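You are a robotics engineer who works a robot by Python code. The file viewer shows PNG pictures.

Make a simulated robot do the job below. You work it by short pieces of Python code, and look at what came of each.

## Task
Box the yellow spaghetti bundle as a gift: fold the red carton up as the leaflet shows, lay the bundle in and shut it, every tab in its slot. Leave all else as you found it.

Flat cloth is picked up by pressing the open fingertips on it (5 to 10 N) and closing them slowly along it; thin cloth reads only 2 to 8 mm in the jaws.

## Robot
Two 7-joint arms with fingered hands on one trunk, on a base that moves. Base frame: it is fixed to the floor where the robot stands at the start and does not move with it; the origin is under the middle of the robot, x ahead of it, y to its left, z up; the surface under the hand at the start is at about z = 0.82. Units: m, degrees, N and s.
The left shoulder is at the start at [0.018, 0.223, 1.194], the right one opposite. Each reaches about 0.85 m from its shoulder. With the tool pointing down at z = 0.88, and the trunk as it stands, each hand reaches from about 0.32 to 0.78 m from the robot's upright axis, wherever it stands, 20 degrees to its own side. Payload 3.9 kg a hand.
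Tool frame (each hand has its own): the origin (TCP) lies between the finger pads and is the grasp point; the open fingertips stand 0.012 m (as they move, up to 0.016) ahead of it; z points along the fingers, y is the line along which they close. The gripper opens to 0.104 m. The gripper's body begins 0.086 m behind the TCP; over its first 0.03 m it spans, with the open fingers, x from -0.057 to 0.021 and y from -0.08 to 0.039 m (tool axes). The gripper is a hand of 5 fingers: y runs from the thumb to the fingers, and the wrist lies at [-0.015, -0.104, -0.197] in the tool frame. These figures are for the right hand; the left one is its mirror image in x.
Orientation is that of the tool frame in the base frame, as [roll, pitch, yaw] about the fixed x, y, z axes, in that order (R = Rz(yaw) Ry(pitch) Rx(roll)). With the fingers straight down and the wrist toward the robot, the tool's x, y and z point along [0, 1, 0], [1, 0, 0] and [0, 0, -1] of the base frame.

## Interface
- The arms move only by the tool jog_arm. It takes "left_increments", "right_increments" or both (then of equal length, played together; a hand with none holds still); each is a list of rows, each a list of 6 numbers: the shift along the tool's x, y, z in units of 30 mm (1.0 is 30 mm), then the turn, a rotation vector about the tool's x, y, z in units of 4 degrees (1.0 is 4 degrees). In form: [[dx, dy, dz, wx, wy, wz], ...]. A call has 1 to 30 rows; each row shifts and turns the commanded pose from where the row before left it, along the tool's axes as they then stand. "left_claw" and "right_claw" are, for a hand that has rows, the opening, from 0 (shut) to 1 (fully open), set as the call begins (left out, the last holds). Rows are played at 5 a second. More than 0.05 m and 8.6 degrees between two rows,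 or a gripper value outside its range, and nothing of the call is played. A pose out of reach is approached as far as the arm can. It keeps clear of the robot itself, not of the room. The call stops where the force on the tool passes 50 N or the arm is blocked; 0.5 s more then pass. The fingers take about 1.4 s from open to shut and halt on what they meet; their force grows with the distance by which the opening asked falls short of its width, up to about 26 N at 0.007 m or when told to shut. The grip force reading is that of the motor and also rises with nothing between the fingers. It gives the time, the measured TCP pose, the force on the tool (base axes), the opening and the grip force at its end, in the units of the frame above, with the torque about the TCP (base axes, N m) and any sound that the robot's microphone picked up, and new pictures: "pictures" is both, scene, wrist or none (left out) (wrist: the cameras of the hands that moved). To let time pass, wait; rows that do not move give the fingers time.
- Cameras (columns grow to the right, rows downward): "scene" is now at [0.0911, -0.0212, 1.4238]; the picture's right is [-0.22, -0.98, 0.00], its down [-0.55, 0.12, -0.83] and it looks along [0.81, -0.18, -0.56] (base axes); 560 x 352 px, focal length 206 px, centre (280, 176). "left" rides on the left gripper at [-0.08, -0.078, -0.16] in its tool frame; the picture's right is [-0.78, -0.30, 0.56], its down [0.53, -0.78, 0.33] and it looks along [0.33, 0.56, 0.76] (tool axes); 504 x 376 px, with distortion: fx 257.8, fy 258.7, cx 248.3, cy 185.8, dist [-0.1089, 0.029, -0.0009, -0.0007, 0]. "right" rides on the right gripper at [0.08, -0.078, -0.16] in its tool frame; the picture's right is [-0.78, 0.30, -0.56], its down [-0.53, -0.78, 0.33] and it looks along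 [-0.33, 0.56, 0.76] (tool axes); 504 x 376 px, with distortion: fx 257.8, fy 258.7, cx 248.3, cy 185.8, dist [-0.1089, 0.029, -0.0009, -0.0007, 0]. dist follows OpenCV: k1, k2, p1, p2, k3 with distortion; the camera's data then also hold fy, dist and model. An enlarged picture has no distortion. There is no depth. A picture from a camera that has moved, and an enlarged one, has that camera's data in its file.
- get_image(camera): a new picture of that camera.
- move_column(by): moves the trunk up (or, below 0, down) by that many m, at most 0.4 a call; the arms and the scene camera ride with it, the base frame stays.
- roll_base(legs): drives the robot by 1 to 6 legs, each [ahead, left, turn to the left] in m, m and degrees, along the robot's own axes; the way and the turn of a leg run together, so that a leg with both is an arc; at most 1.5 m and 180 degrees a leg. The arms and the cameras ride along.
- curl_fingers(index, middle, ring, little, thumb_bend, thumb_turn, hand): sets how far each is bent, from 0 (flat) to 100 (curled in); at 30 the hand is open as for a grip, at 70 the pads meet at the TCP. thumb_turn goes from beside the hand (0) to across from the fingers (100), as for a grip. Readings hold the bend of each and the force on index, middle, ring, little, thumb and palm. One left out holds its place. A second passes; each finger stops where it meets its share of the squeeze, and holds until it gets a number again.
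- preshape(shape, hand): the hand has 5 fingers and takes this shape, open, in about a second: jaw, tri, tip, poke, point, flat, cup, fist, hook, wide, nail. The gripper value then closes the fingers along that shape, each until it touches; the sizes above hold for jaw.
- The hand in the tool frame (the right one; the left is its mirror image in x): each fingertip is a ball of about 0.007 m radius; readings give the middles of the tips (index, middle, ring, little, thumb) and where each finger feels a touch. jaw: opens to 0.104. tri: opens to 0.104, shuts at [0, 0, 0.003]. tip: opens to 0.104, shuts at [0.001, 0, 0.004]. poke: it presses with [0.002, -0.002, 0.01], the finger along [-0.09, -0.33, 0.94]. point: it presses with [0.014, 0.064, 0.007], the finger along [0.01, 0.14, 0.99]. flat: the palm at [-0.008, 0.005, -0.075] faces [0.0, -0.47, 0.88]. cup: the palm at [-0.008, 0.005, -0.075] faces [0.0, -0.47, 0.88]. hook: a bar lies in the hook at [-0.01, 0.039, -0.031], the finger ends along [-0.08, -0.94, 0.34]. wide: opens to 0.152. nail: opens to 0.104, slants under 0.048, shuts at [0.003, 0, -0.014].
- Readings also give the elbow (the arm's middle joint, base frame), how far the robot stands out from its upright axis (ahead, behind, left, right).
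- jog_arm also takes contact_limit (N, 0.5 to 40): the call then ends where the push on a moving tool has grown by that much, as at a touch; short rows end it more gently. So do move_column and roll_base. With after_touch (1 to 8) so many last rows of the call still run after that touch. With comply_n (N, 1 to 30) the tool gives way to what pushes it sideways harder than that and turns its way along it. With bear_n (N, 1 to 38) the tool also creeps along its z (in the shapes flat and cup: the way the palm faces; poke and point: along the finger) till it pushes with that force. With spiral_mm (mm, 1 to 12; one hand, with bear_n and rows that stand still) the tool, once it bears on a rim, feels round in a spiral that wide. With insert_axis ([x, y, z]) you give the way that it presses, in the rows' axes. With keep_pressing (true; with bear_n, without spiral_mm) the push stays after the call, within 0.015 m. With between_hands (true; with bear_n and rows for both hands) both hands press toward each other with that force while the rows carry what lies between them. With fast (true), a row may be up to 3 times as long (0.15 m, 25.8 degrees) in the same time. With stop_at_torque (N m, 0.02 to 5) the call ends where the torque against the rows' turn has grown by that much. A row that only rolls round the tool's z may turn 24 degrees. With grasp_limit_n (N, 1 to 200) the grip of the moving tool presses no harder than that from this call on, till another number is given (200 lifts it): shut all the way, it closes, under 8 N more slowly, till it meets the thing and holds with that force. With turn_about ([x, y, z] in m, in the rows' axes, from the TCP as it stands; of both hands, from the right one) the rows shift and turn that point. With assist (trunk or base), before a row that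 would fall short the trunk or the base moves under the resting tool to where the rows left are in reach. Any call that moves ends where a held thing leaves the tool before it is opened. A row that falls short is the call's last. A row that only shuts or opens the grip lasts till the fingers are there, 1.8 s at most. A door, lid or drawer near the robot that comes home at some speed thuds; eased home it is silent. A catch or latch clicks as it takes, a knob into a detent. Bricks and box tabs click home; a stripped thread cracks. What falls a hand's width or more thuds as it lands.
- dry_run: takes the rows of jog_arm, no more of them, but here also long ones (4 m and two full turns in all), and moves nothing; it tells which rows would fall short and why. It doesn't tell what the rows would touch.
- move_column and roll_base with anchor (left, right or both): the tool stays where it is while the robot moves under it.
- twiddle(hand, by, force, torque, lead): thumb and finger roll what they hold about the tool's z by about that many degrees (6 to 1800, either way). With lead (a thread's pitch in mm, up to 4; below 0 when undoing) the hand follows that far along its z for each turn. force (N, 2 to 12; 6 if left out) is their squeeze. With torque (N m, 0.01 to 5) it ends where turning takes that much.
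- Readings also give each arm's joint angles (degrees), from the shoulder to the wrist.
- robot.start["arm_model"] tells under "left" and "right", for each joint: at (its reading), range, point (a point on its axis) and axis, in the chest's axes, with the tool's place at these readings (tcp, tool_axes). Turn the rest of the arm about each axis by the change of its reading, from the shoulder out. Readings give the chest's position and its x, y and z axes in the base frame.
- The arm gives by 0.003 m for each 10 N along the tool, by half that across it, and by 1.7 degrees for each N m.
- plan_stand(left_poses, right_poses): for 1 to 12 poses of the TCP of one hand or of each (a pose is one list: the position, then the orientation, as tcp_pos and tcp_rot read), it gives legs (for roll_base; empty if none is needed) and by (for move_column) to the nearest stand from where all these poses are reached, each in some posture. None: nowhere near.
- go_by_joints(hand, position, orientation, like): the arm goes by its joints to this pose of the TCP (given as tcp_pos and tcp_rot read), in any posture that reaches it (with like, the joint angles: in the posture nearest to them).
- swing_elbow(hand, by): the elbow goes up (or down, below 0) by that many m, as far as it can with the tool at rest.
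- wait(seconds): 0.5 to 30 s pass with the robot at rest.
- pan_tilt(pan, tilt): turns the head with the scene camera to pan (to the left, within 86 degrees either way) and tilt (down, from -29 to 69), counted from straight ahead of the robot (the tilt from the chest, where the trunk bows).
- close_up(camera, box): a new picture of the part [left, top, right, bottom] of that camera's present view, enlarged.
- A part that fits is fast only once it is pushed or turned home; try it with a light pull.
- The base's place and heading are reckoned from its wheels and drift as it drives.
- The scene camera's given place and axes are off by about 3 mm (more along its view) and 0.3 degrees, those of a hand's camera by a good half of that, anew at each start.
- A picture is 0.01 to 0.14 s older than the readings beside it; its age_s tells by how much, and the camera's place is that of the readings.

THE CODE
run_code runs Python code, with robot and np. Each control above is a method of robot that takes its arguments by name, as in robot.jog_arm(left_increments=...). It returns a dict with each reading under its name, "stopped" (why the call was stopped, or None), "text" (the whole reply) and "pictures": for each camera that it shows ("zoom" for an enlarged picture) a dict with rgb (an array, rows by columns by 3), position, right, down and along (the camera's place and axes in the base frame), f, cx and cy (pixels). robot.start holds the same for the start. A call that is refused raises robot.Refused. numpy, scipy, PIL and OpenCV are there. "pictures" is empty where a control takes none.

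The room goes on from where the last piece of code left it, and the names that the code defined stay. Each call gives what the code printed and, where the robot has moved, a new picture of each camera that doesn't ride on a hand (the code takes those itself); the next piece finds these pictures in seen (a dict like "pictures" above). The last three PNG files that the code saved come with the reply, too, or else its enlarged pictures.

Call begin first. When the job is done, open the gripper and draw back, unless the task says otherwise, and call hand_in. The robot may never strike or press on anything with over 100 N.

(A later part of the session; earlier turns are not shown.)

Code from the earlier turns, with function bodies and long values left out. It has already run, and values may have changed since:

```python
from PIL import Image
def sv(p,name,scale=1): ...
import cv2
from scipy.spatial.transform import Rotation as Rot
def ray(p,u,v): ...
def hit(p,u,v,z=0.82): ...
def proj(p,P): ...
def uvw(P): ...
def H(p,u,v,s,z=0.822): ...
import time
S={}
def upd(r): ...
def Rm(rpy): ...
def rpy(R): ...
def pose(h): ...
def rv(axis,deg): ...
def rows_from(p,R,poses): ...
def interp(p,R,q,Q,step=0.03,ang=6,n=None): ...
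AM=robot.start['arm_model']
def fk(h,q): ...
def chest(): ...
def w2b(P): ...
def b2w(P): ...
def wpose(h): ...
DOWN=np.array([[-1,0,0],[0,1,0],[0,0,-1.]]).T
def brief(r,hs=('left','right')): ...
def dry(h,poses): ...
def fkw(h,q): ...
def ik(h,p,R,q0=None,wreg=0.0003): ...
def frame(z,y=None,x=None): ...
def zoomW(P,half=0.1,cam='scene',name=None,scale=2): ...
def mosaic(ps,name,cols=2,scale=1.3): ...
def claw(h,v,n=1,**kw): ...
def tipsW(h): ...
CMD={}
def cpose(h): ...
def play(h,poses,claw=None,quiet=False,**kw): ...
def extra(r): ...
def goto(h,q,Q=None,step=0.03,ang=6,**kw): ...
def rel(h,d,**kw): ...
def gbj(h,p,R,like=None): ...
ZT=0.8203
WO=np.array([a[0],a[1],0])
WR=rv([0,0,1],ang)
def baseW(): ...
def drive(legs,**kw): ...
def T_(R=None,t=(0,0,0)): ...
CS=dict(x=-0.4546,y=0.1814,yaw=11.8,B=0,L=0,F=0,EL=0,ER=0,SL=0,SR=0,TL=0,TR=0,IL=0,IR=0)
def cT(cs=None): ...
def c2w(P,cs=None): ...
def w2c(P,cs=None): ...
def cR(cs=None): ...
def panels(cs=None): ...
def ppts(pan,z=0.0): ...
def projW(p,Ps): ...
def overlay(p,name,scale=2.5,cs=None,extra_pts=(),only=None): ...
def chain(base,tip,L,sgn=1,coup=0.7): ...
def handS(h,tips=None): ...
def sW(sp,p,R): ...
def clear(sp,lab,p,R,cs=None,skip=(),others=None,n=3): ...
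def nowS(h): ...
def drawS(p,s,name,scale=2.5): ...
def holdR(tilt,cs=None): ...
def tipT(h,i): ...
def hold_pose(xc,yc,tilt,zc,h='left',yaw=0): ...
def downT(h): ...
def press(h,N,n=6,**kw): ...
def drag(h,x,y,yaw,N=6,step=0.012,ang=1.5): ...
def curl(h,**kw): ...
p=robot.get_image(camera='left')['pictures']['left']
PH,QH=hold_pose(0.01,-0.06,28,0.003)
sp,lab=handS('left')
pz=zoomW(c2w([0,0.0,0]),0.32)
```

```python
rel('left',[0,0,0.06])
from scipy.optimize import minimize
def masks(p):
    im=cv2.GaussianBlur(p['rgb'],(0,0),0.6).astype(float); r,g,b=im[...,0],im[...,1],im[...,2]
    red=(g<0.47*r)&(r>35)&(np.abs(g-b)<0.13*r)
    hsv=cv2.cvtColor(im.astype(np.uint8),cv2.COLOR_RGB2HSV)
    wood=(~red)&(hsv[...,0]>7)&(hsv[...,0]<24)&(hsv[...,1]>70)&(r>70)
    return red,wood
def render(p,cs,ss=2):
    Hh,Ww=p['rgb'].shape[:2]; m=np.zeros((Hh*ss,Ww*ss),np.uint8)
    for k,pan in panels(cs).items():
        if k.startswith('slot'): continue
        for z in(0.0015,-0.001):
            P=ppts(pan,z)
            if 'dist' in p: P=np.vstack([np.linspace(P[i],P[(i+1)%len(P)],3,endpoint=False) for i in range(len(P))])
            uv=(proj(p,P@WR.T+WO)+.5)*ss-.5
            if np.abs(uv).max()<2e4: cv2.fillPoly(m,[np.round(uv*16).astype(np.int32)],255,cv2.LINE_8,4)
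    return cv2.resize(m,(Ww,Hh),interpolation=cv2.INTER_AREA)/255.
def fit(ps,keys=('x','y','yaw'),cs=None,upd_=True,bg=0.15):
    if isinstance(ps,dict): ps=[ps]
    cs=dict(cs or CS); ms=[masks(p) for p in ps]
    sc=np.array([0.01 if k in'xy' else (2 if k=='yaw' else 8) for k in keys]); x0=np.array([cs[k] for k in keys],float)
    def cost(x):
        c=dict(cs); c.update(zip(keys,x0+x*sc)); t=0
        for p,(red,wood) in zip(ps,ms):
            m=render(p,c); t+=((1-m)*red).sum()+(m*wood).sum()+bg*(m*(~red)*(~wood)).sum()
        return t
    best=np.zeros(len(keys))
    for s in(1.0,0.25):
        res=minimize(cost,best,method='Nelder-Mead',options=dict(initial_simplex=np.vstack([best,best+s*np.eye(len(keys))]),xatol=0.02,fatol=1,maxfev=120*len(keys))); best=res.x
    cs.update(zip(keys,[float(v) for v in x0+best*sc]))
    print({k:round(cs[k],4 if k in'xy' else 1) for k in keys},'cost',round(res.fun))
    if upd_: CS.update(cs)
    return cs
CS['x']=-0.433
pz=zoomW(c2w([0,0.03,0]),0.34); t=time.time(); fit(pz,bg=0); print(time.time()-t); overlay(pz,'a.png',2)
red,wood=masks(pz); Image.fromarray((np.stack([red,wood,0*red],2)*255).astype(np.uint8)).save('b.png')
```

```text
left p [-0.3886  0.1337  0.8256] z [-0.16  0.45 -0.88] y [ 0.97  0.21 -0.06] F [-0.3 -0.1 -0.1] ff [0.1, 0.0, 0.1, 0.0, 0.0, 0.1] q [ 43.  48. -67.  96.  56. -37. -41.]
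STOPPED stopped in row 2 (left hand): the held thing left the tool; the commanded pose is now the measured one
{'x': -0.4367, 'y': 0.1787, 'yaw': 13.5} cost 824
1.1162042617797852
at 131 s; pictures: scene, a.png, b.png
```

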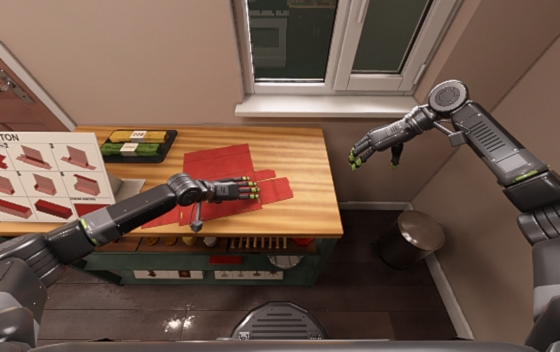

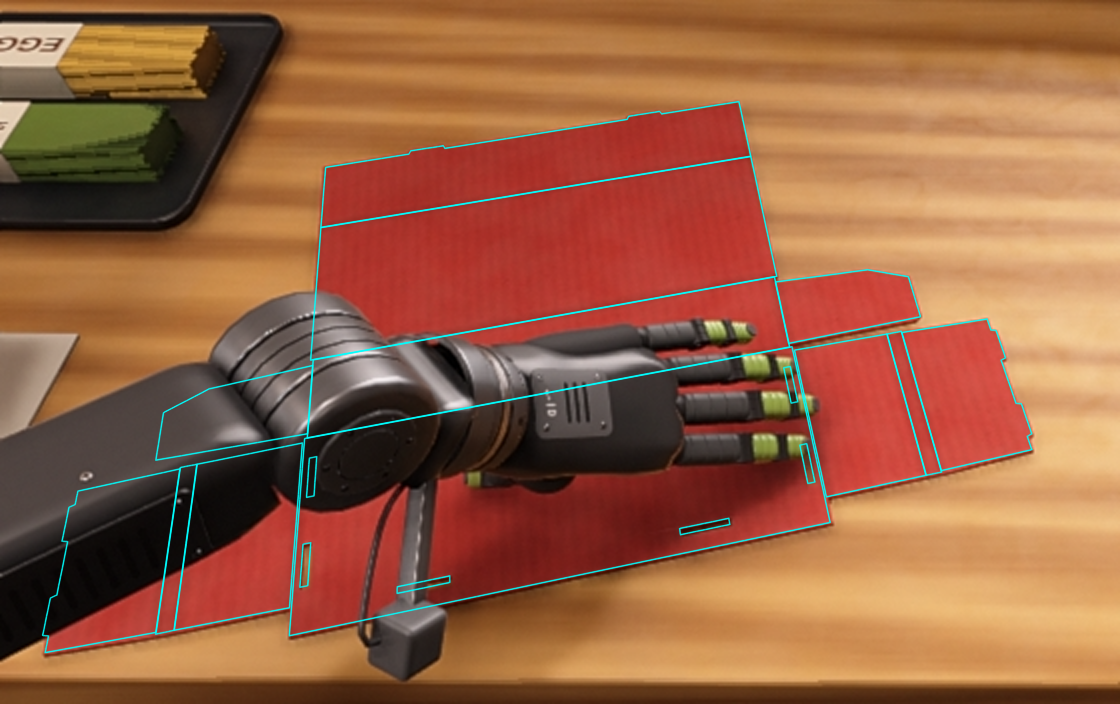

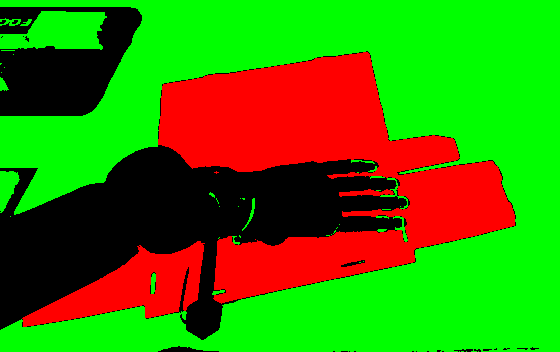

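```python
_play=play
def play(h,poses,claw=None,quiet=False,cont=True,**kw):
    for k in range(4):
        r=_play(h,poses,claw=claw,quiet=quiet,**kw)
        if cont and r['stopped'] and 'held thing left' in r['stopped']:
            p,R=wpose(h); d=[np.linalg.norm(p-q)+0.2*np.linalg.norm(Rot.from_matrix(R.T@Q).as_rotvec()) for q,Q in poses]
            poses=poses[min(int(np.argmin(d))+1,len(poses)-1):]
            poses=interp(p,R,*poses[0])+list(poses[1:]); continue
        break
    return r
rel('left',[0,0,0.06])
upd(robot.preshape(shape='jaw',hand='left')); upd(robot.wait(seconds=0.5)); print(S['left_fingertips'])
def two_pose(h,A,B,tilt,rt=.0085,ri=.0085):
    """thumb ball over A, index ball toward B (W coords, z = bottom height); tilt about the line (+ = top toward the index side of the hand)"""
    d=np.array(B)-np.array(A); yaw=np.degrees(np.arctan2(d[1],d[0]))-90
    Q=rv([0,0,1],yaw)@rv([0,1,0],tilt*(1 if h=='left' else -1))@DOWN
    for _ in range(2):
        a=Q@tipT(h,0)-[0,0,ri]; b=Q@tipT(h,4)-[0,0,rt]; e=a-b
        Q=Rot.align_vectors([d/np.linalg.norm(d)],[e/np.linalg.norm(e)])[0].as_matrix()@Q
    a=Q@tipT(h,0)-[0,0,ri]; b=Q@tipT(h,4)-[0,0,rt]
    return (np.array(A)+np.array(B))/2-(a+b)/2,Q
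def armS(h,p,R,q0=None):
    q,e,ea,pts=ik(h,p,R,q0); s=[np.r_[pts[3]+(pts[5]-pts[3])*t,0.05] for t in np.linspace(0,1,7)]
    return np.array(s),q,e
def boxd(s,lo,hi): return float((np.linalg.norm(np.maximum(0,np.maximum(np.array(lo)-s[:,:3],s[:,:3]-np.array(hi))),axis=1)-s[:,3]).min())
LEAF=([-1.2,0.04,0.8],[-0.733,0.23,1.10])
P1,Q1=two_pose('left',c2w([-0.240,0.020,0]),c2w([-0.159,0.103,0]),20)
sp,lab=handS('left'); print(P1,clear(sp,lab,P1,Q1)); s,q,e=armS('left',P1,Q1); print(q,e,boxd(s,*LEAF),boxd(sW(sp,P1,Q1),*LEAF),s[0],s[-1])
```

```text
left p [-0.3888  0.1331  0.8846] z [-0.16  0.45 -0.88] y [ 0.97  0.21 -0.06] F [-0.7 -0.1  0.1] ff [0.0, 0.0, 0.0, 0.0, 0.0, 0.0] q [ 47.  51. -65. 103.  58. -44. -38.]
[[-0.0061, 0.0583, 0.0026], [0.0111, 0.0599, 0.0041], [0.0275, 0.0599, -0.0004], [0.0428, 0.0569, -0.0193], [0.0003, -0.0596, 0.0012]]
[-0.6466  0.1934  0.8316] [(0.5, 'table', 'thumb3'), (10.4, 'L', 'index3'), (11.0, 'EL', 'thumb3')]
[ 31.3512  52.2623 -38.736   74.4155  54.2994 -38.0456 -22.441 ] 1.5922364436321043e-07 0.028458837464708717 0.03162181315672112 [-0.6822 -0.2245  1.0776  0.05  ] [-0.6515  0.0714  1.0189  0.05  ]
at 134 s; pictures: scene
```

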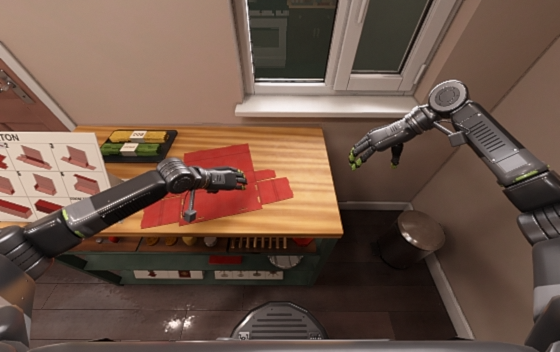

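```python
goto('left',P1+[0.06,0,0.06],Q1,step=0.02,ang=4)
goto('left',P1+[0,0,0.03],Q1,step=0.01,contact_limit=4)
goto('left',P1+[0,0,0.008],Q1,step=0.005,contact_limit=4)
goto('left',P1+[0,0,-0.008],Q1,step=0.001,contact_limit=2.5)
print(tipsW('left'),S.get('left_touch'))
pz=zoomW(c2w([-0.1,0.03,0]),0.3); overlay(pz,'a.png',2)
p=robot.get_image(camera='left')['pictures']['left']; overlay(p,'b.png',2)
```

```text
left p [-0.5878  0.194   0.893 ] z [-0.29  0.19 -0.94] y [0.47 0.88 0.03] F [-0.3  0.5  0.1] ff [0.0, 0.0, 0.0, 0.0, 0.0, 0.1] q [ 41.  57. -51.  89.  47. -45.  -2.]
left p [-0.6492  0.1918  0.8608] z [-0.29  0.19 -0.94] y [0.47 0.88 0.03] F [ 0.4  0.  -0.7] ff [0.0, 0.0, 0.0, 0.1, 0.0, 0.0] q [ 41.  59. -53.  78.  58. -36. -15.]
left p [-0.6483  0.1927  0.8412] z [-0.29  0.19 -0.94] y [0.47 0.88 0.03] F [ 0.5  0.3 -0.1] ff [0.0, 0.0, 0.0, 0.0, 0.1, 0.0] q [ 40.  58. -54.  76.  58. -33. -16.]
left p [-0.6482  0.1935  0.8292] z [-0.29  0.19 -0.94] y [0.47 0.88 0.03] F [-1.1 -1.1  1.5] ff [0.2, 0.0, 0.0, 0.0, 1.4, 0.0] q [ 39.  56. -54.  74.  58. -32. -16.]
STOPPED stopped in row 15 (left hand): the force on the tool changed by as much as was asked; the commanded pose now lies on the row's line, as far along as the tool got
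[[-0.6164  0.2428  0.8265]
 [-0.6304  0.2519  0.831 ]
 [-0.6428  0.2582  0.8409]
 [-0.6515  0.2586  0.8638]
 [-0.6769  0.1414  0.8263]] [None, None, None, None, [-0.0016, -0.06, 0.0081]]
at 146 s; pictures: scene, a.png, b.png
```

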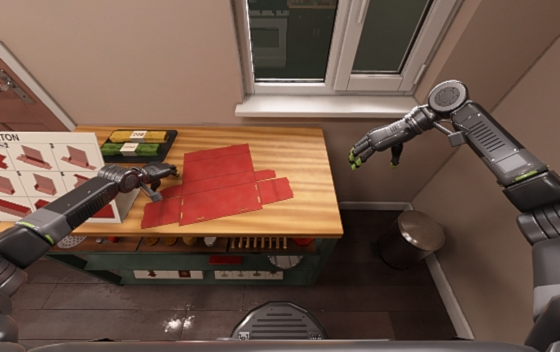

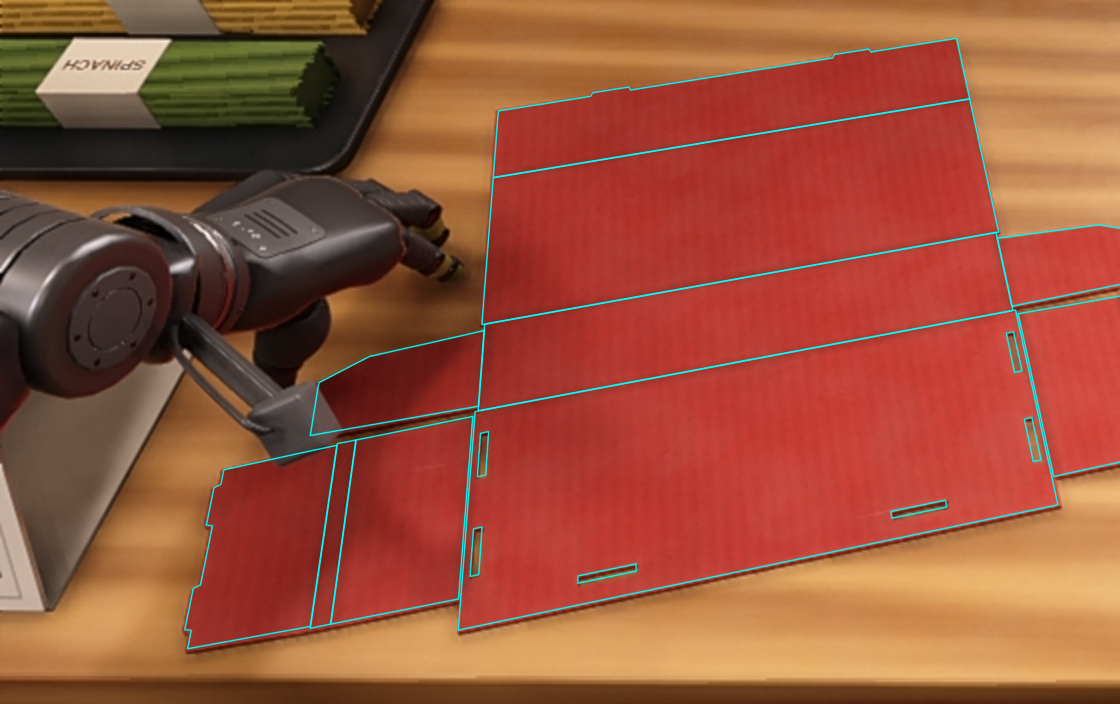

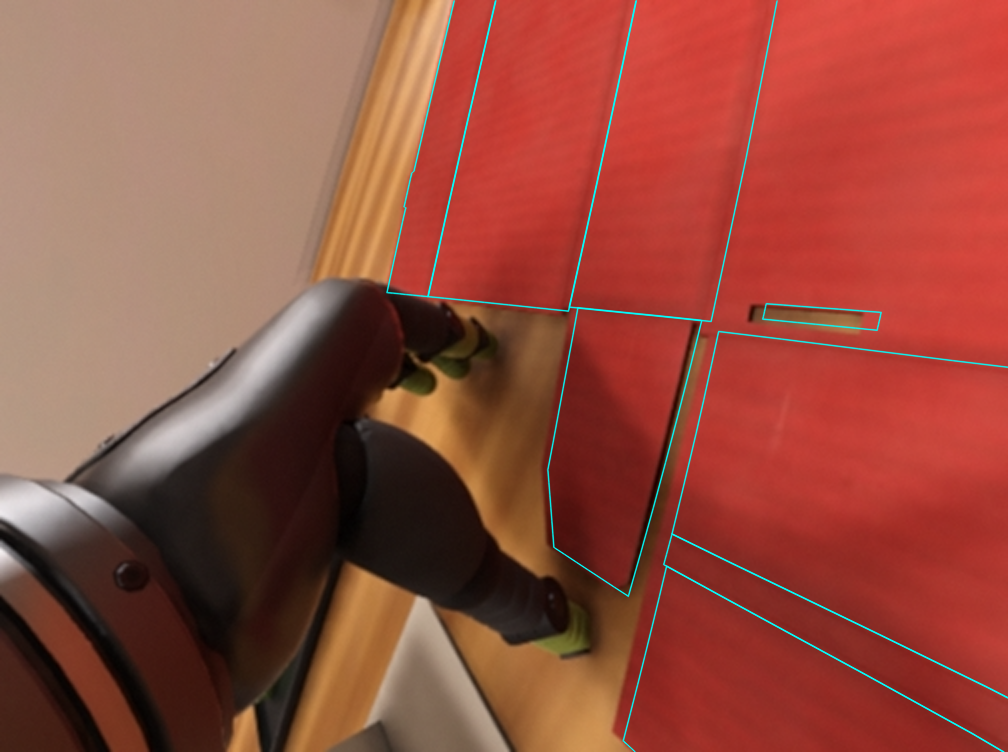

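```python
def pushto(h,x,y,yaw,N=2,step=0.008,ang=1.0):
    p,R=wpose(h); CMD.pop(h,None); T0=cT(); new=dict(CS,x=x,y=y,yaw=yaw); M=cT(new)@np.linalg.inv(T0)
    r=play(h,interp(p,R,M[:3,:3]@p+M[:3,3],M[:3,:3]@R,step,ang),bear_n=N,insert_axis=downT(h))
    CS.update(new); return r
rel('left',cR()@np.array([0.012,0.002,0]),step=0.003,bear_n=2,insert_axis=downT('left'))
pushto('left',-0.33,0.185,5)
print(tipsW('left'))
pz=zoomW(c2w([0,0.03,0]),0.34); fit(pz,bg=0); overlay(pz,'a.png',2)
p=robot.get_image(camera='left')['pictures']['left']; overlay(p,'b.png',1.5)
```

```text
left p [-0.6372  0.1982  0.8306] z [-0.29  0.18 -0.94] y [0.47 0.88 0.02] F [-1.3 -0.9  3.5] ff [0.0, 0.0, 0.0, 0.0, 3.6, 0.0] q [ 40.  55. -54.  74.  55. -34. -15.]
left p [-0.5255  0.2339  0.8314] z [-0.26  0.23 -0.94] y [0.59 0.8  0.03] F [-0.7 -0.5  2. ] ff [0.8, 0.0, 0.1, 0.0, 1.8, 0.1] q [ 44.  44. -56.  74.  49. -38. -14.]
[[-0.4869  0.278   0.8286]
 [-0.4994  0.289   0.8333]
 [-0.5107  0.297   0.8433]
 [-0.5191  0.2986  0.8662]
 [-0.5595  0.1887  0.8292]]
{'x': -0.3296, 'y': 0.1963, 'yaw': 7.9} cost 1796
at 153 s; pictures: scene, a.png, b.png
```

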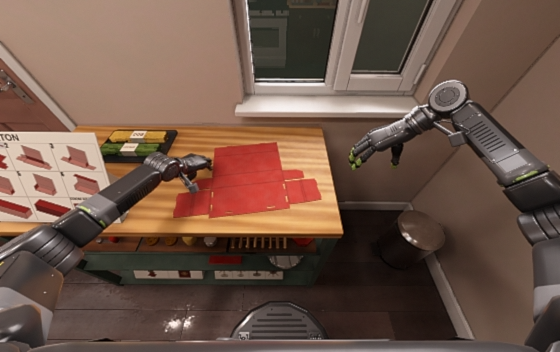

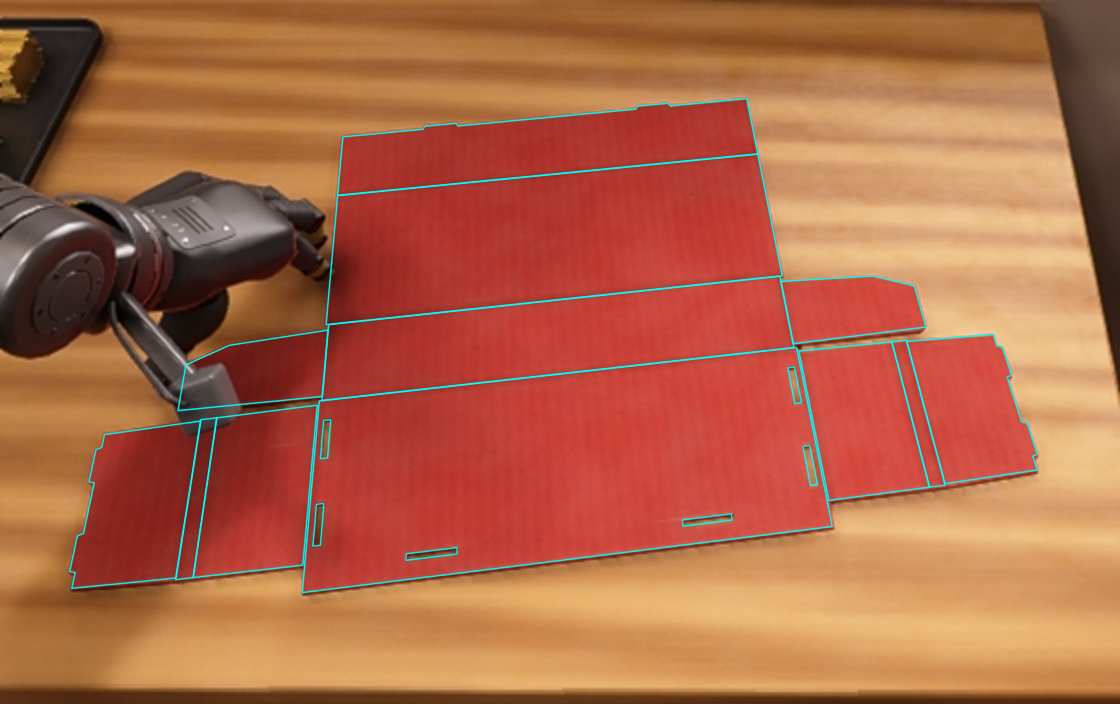

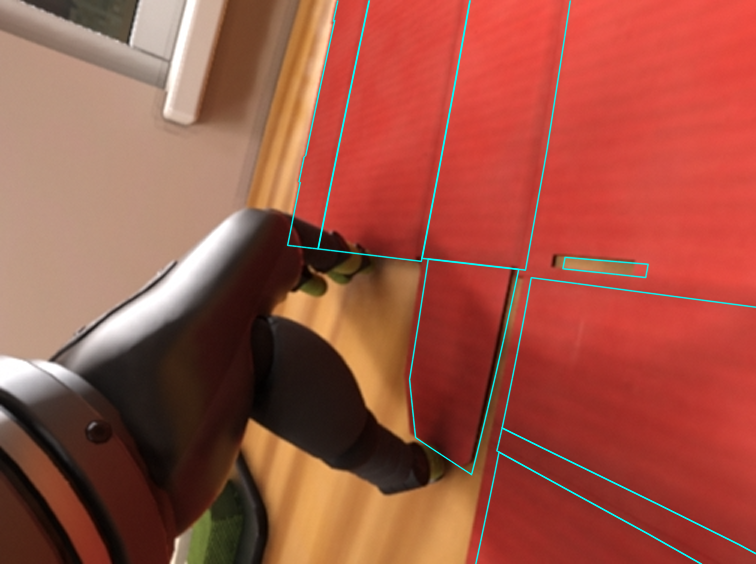

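```python
pushto('left',-0.23,0.198,0)
pz=zoomW(c2w([0,0.03,0]),0.34); fit(pz,bg=0)
print([w2c(t) for t in tipsW('left')[[0,4]]])
pushto('left',-0.165,CS['y']-0.002,-1)
pz=zoomW(c2w([0,0.03,0]),0.34); fit(pz,bg=0); overlay(pz,'a.png',2)
print([w2c(t) for t in tipsW('left')[[0,4]]])
```

```text
left p [-0.4181  0.2624  0.8354] z [-0.22  0.27 -0.94] y [0.7  0.71 0.04] F [-0.8  0.6  2.1] ff [1.6, 0.1, 0.1, 0.1, 0.0, 0.0] q [ 49.  32. -58.  68.  47. -41. -17.]
{'x': -0.2425, 'y': 0.2204, 'yaw': 11.4} cost 2363
[array([-0.1233,  0.0989,  0.011 ]), array([-0.2125,  0.0434,  0.0109])]
left p [-0.3266  0.2981  0.8314] z [-0.16  0.3  -0.94] y [0.84 0.54 0.03] F [-1.1 -0.1  1.4] ff [0.5, 0.0, 0.1, 0.0, 1.4, 0.0] q [ 56.  17. -60.  50.  61. -39. -41.]
{'x': -0.2244, 'y': 0.2257, 'yaw': 10.1} cost 1244
[array([-0.0314,  0.1077,  0.0074]), array([-0.1441,  0.0668,  0.0084])]
at 163 s; pictures: scene, a.png
```

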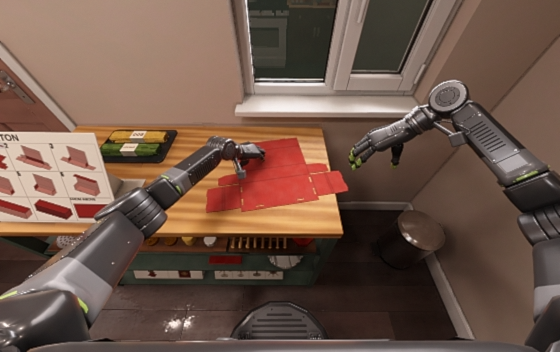

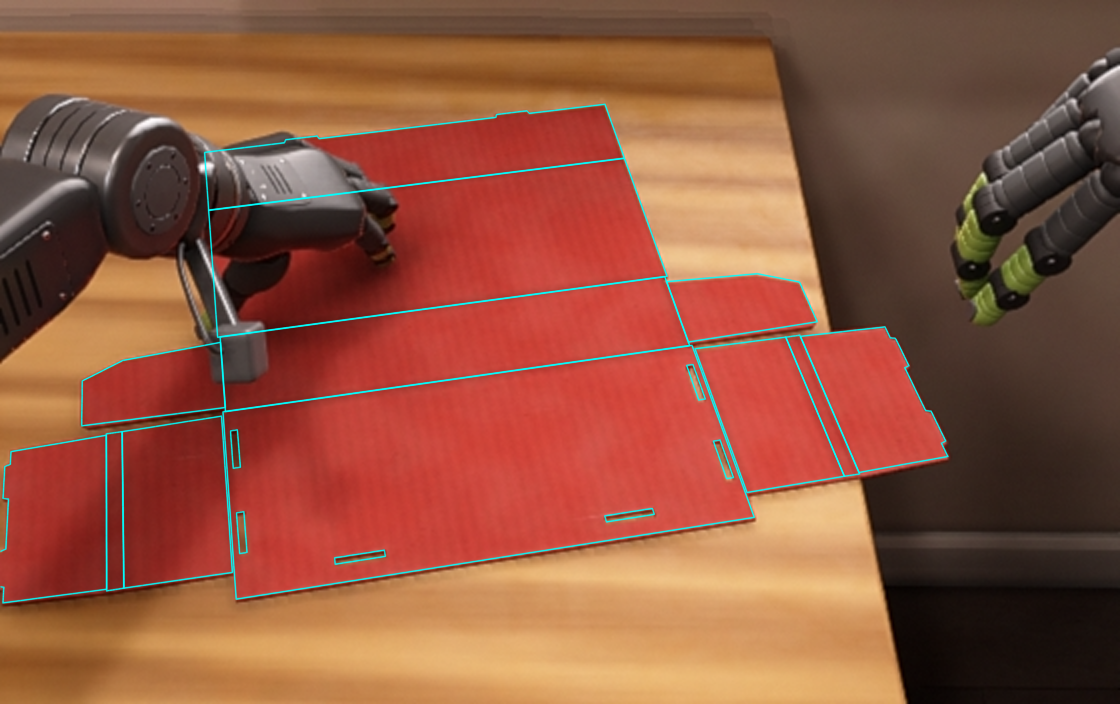

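```python
rel('left',[0,0,0.05],step=0.015)
goto('left',[-0.42,0.08,0.96],holdR(25,dict(CS,yaw=0)))
def iks(h,p,R,n=25,seed=0):
    rng=np.array(AM[h]['range']); rs=np.random.RandomState(seed); out=[]
    for i in range(n):
        q0=np.array([rs.uniform(0,80),rs.uniform(10,70),rs.uniform(-70,20),rs.uniform(50,120),rs.uniform(-150,150),rs.uniform(-90,90),rs.uniform(-150,150)])
        q,e,ea,pts=ik(h,p,R,q0)
        if e<0.002 and ea<1 and not any(np.abs(q-o[0]).max()<15 for o in out): out.append((q,pts[3]))
    for q,el in out: print('  ',np.round(q),'elbow',np.round(el,3))
    return out
QP=frame([-1,0,0],y=[0,0,-1]); PP=c2w([0.245,-0.05,0.0015]); print(PP)
o=iks('right',PP+[0.06,0,0],QP,12)
dry('right',interp(*cpose('right'),PP+[0.10,0,0.08],QP,n=4))
```

```text
left p [-0.3291  0.2978  0.88  ] z [-0.16  0.3  -0.94] y [0.84 0.54 0.03] F [-0.1  0.5 -0.9] ff [0.0, 0.0, 0.0, 0.0, 0.0, 0.0] q [ 58.  21. -60.  58.  59. -45. -35.]
left p [-0.422  0.079  0.957] z [ 0.    0.43 -0.9 ] y [1. 0. 0.] F [-0.5  0.8  0.2] ff [0.0, 0.0, 0.0, 0.1, 0.0, 0.0] q [ 45.  64. -54. 113.  87. -49. -62.]
[0.0255 0.2197 0.8218]
right hand would fall short: row 2, 3, 4 (row 2: the arm is stretched; short by 0.013 m and 13.0 degrees; the last pose is in reach with the trunk moved by -0.25 m; with assist the robot looks for a place from which the rows are in reach)
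right fingertips at the last pose, as now bent (base frame): [[1.565, -0.567, 0.843], [1.558, -0.583, 0.842], [1.557, -0.599, 0.842], [1.568, -0.619, 0.847], [1.564, -0.574, 0.961]]
at 169 s; pictures: scene
```

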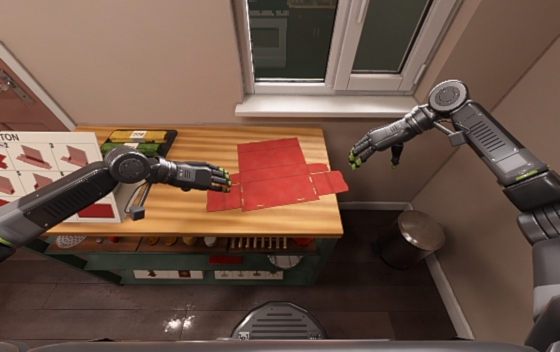

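```python
r=upd(robot.move_column(by=-0.12,anchor='both')); CMD.clear(); brief(r); print(S['stands out'],S['chest position'],S['trunk travel left (down, up)'])
drive([[0.0,-0.10,0]])
r=upd(robot.pan_tilt(pan=0,tilt=45))
pz=zoomW(c2w([0.05,0.0,0]),0.40); fit(pz,bg=0); overlay(pz,'a.png',2.5,extra_pts=[[0,0,ZT],[0,.556,ZT],[-.3,0,ZT],[0,.2,ZT]])
o=iks('right',PP+[0.06,0,0],QP,12)
```

```text
left p [-0.4223  0.0788  0.957 ] z [ 0.    0.43 -0.9 ] y [1. 0. 0.] F [-0.   0.1 -0.5] ff [0.1, 0.1, 0.1, 0.1, 0.0, 0.0] q [ 60.  68. -46. 120.  95. -63. -52.]
right p [0.0658 0.1172 1.0208] z [ 0. -0. -1.] y [-1.    0.01 -0.  ] F [-0.1 -0.7 -0.1] ff [0.1, 0.1, 0.0, 0.1, 0.1, 0.1] q [  76.   52.  -44.   85.  108. -100.  -53.]
[0.543, 0.396, 0.598, 0.547] [1.0558, -1.0158, 1.1297] [-0.244, 0.147]
None base (array([-0.1088, -0.3603,  0.    ]), np.float64(0.03964318244653953))
{'x': -0.2222, 'y': 0.2263, 'yaw': 10.0} cost 1103
   [ 68.  38. -73.  46. -50.  75. -98.] elbow [ 0.3   -0.086  1.009]
   [ 58.  33. -47.  46. 108. -84.  87.] elbow [ 0.283 -0.095  0.972]
   [  93.   30. -147.   46. -164.  -68.   57.] elbow [ 0.268 -0.041  1.103]
at 177 s; pictures: scene, a.png
```

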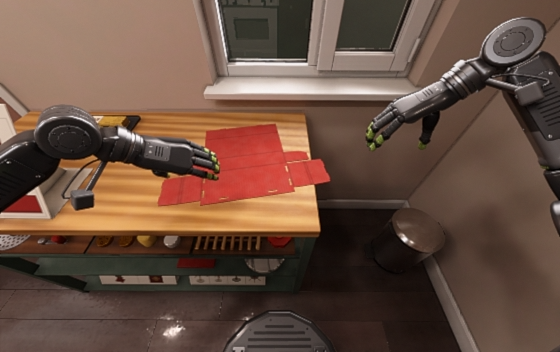

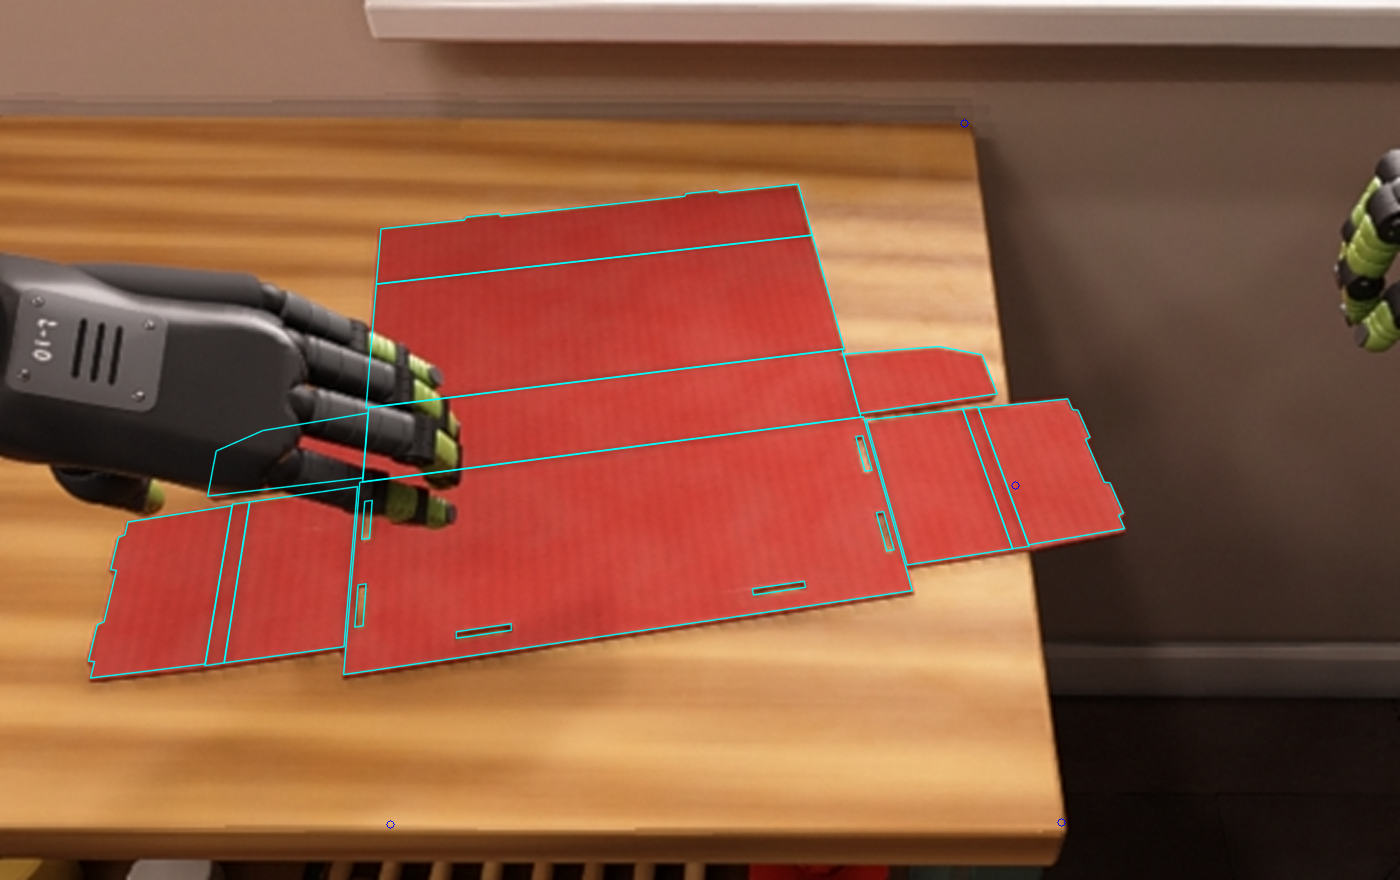

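```python
upd(robot.preshape(shape='tri',hand='right')); claw('right',0.45); print(S['right_fingertips'])
PP=c2w([0.243,-0.05,0.0015]); print(PP)
QP=frame([-1,0.1,0],y=[0,0,-1])
path=interp(*cpose('right'),PP+[0.07,-0.02,0.10],QP,0.03,6)
dry('right',path)
r=play('right',path)
```

```text
[[0.0087, 0.0302, 0.004], [-0.0084, 0.0307, 0.0041], [-0.0253, -0.0069, -0.0549], [-0.0363, -0.0084, -0.0606], [-0.0001, -0.0317, 0.0031]]
[0.0258 0.2194 0.8218]
right hand would fall short: row 21, 22, 23, 24, 25, 26, 27, 28, 29, 30 (row 21: joint 7 at its end (1 is at the shoulder); short by 0.005 m and 6.0 degrees; another posture of the arm reaches the last pose; with assist the robot looks for a place from which the rows are in reach)
right fingertips at the last pose, as now bent (base frame): [[1.53, -0.571, 0.892], [1.522, -0.587, 0.891], [1.568, -0.627, 0.929], [1.569, -0.64, 0.93], [1.527, -0.58, 0.953]]
right p [0.1193 0.1712 0.9546] z [-0.69  0.67 -0.28] y [-0.28 -0.6  -0.75] F [ 0.2 -1.3 -0.1] ff [0.0, 0.0, 0.1, 0.0, 0.0, 0.1] q [  43.   42.  -13.   96.   91.  -93. -172.]
  !! right hand out of reach, approached as far as the arm can: row 21 (row 21: joint 7 at its end (1 is at the shoulder); short by 0.005 m and 6.0 degrees)
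at 188 s; pictures: scene
```

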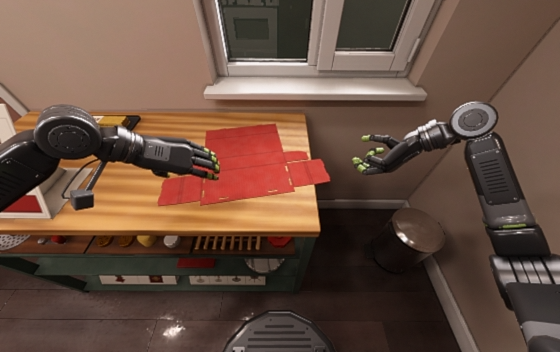

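```python
goto('right',[0.17,0.10,1.06])
P=np.array([0.16,0.12,1.05]); q,e,ea,pts=ik('right',P,QP,[68,38,-73,46,-50,75,-98]); print(q,e)
gbj('right',P,QP,q)
goto('right',PP+[0.07,-0.007,0.0],QP)
p=robot.get_image(camera='right')['pictures']['right']; overlay(p,'b.png',2)
```

```text
right p [0.1695 0.1011 1.0606] z [-0.68  0.67 -0.28] y [-0.28 -0.6  -0.75] F [-0.5  0.5  0.6] ff [0.0, 0.0, 0.1, 0.0, 0.0, 0.0] q [  45.   54.   -2.  105.  106. -102. -162.]
[ 85.7308  71.3016 -73.4819  88.1041 -43.722   77.9403 -70.1638] 5.825475224156378e-06
right p [0.1601 0.1188 1.0504] z [-0.99  0.1  -0.  ] y [-0. -0. -1.] F [ 0.2  0.2 -0.2] ff [0.0, 0.0, 0.0, 0.0, 0.0, 0.0] q [ 83.  71. -69.  89. -45.  79. -68.]
right p [0.0972 0.2111 0.8215] z [-1.   0.1  0. ] y [-0. -0. -1.] F [ 0.7 -0.7 -0.7] ff [0.1, 0.1, 0.0, 0.0, 0.1, 0.1] q [ 65.  45. -74.  58. -49.  67. -92.]
at 199 s; pictures: scene, b.png
```

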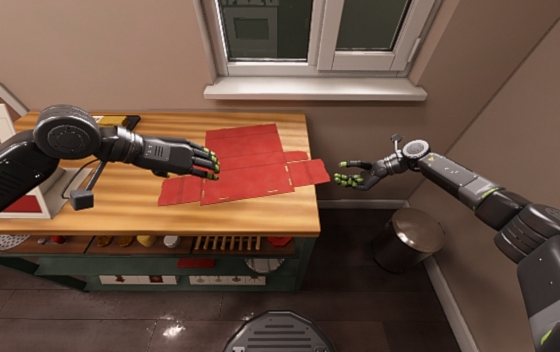

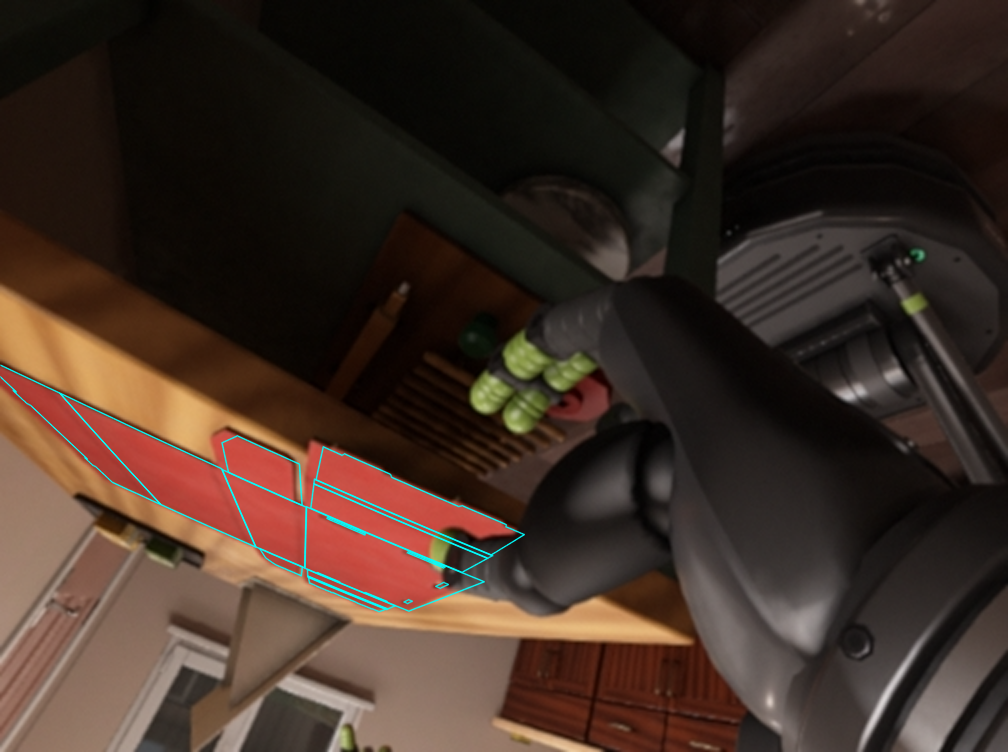

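```python
goto('right',PP+[0.003,0.003,0],QP,step=0.01,contact_limit=3)
claw('right',0.2); claw('right',0.0,grasp_limit_n=10); brief({},('right',)); print(S['right_finger_gap'],S.get('right_touch'))
pz=zoomW(c2w([0.05,0.0,0]),0.34); overlay(pz,'a.png',2)
```

```text
right p [0.0298 0.222  0.821 ] z [-0.99  0.1   0.  ] y [-0. -0. -1.] F [ 0.1 -0.6 -0.4] ff [0.0, 0.0, 0.0, 0.0, 0.0, 0.1] q [ 67.  40. -77.  61. -51.  60. -86.]
right p [0.0296 0.2219 0.8211] z [-0.99  0.1   0.  ] y [-0. -0. -1.] F [-0.3 -0.3 -0.2] ff [4.9, 3.1, 0.0, 0.1, 8.1, 0.0] q [ 67.  40. -77.  61. -51.  60. -86.]
0.0011 [[0.0091, -0.0004, 0.0041], [-0.0074, -0.0005, 0.0034], None, None, [-0.0004, -0.0033, 0.0017]]
at 207 s; pictures: scene, a.png
```

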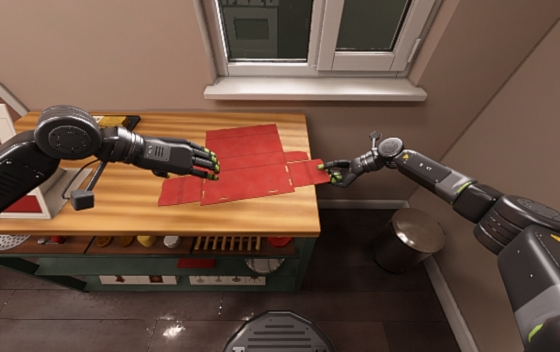

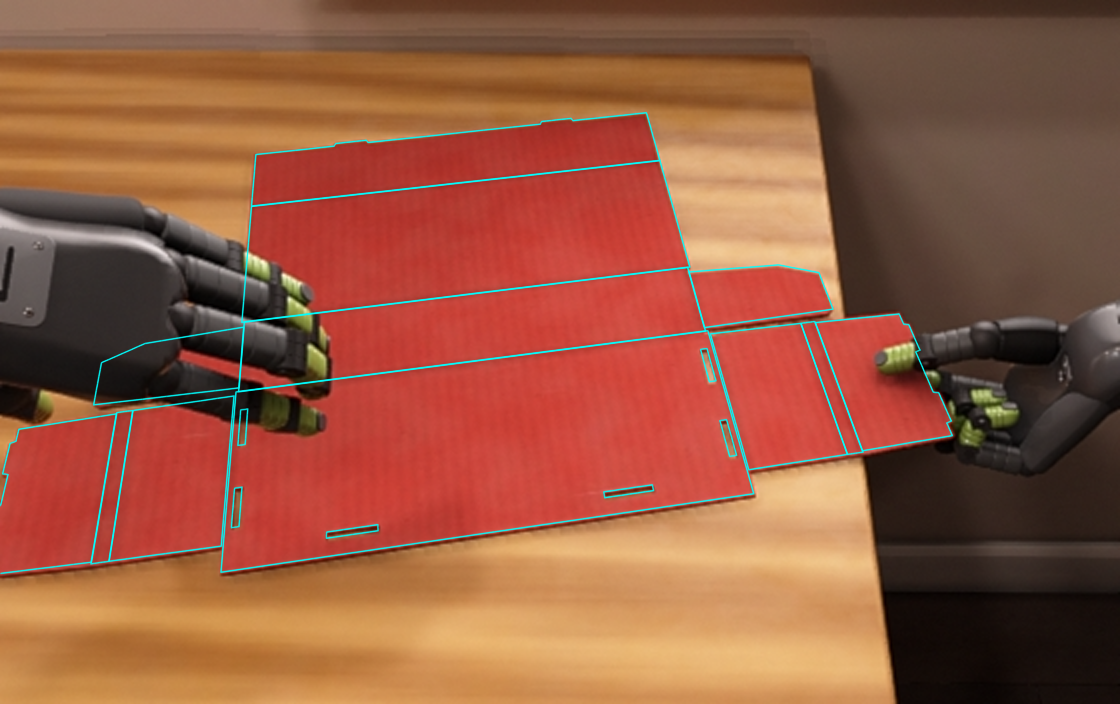

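```python
def carry(h,x,y,yaw,step=0.008,ang=1.0,**kw):
    p,R=cpose(h); T0=cT(); new=dict(CS,x=x,y=y,yaw=yaw); M=cT(new)@np.linalg.inv(T0)
    r=play(h,interp(p,R,M[:3,:3]@p+M[:3,3],M[:3,:3]@R,step,ang),cont=False,**kw); CS.update(new); return r
carry('right',-0.15,0.175,2)
pz=zoomW(c2w([0.05,0.0,0]),0.34); fit(pz,bg=0); overlay(pz,'a.png',2)
```

```text
right p [0.098  0.1361 0.8225] z [-0.97  0.24 -0.  ] y [ 0. -0. -1.] F [-0.2 -0.7 -0.5] ff [6.1, 2.9, 0.0, 0.1, 8.6, 0.0] q [ 58.  62. -76.  88. -50.  48. -81.]
{'x': -0.1479, 'y': 0.1825, 'yaw': 0.3} cost 2264
at 212 s; pictures: scene, a.png
```

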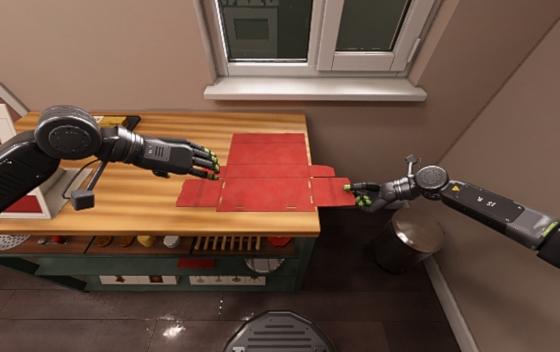

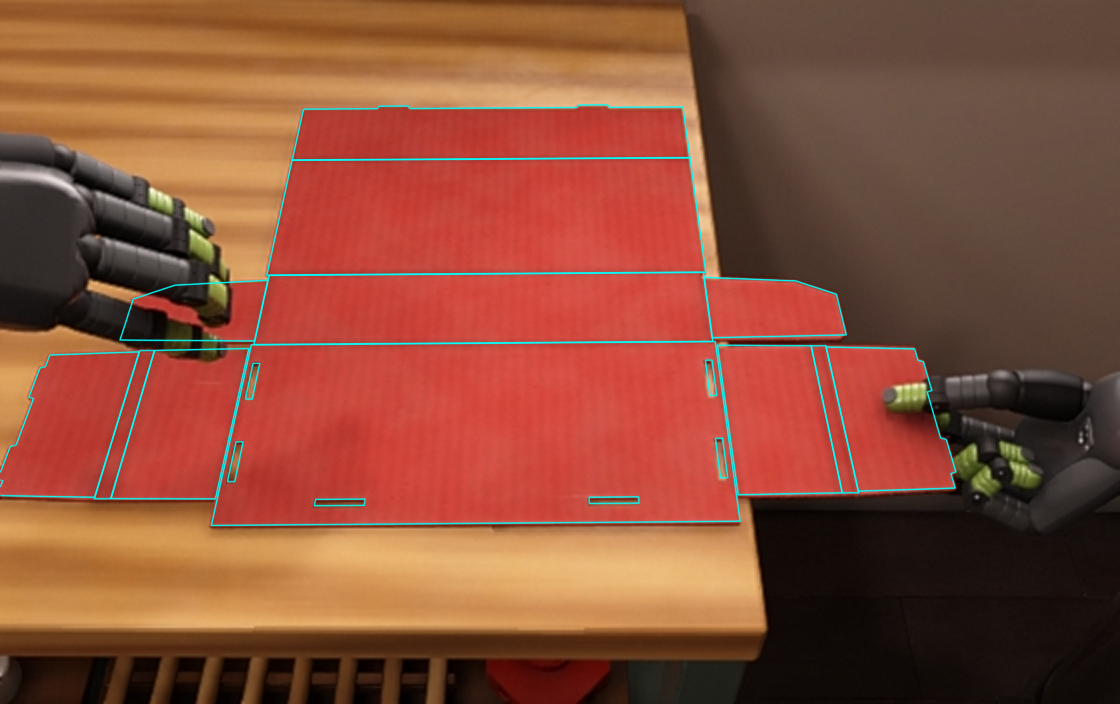

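```python
carry('right',-0.106,0.160,0.3)
claw('right',0.4)
rel('right',[0.06,-0.01,0])
pz=zoomW(c2w([0.05,0.0,0]),0.34); fit(pz,bg=0); overlay(pz,'a.png',2)
p=robot.get_image(camera='right')['pictures']['right']; overlay(p,'b.png',2)
```

```text
right p [0.1398 0.1136 0.8206] z [-0.97  0.23 -0.  ] y [ 0.   -0.01 -1.  ] F [-0.3  0.1 -0.5] ff [6.4, 2.1, 0.1, 0.0, 8.3, 0.0] q [ 55.  68. -74.  89. -46.  50. -87.]
right p [0.1998 0.1014 0.8214] z [-0.97  0.24 -0.  ] y [ 0. -0. -1.] F [ 0.6  0.2 -0.3] ff [0.1, 0.0, 0.1, 0.0, 0.0, 0.1] q [ 54.  72. -74.  82. -40.  57. -96.]
{'x': -0.1047, 'y': 0.1682, 'yaw': -1.7} cost 2343
at 221 s; pictures: scene, a.png, b.png
```

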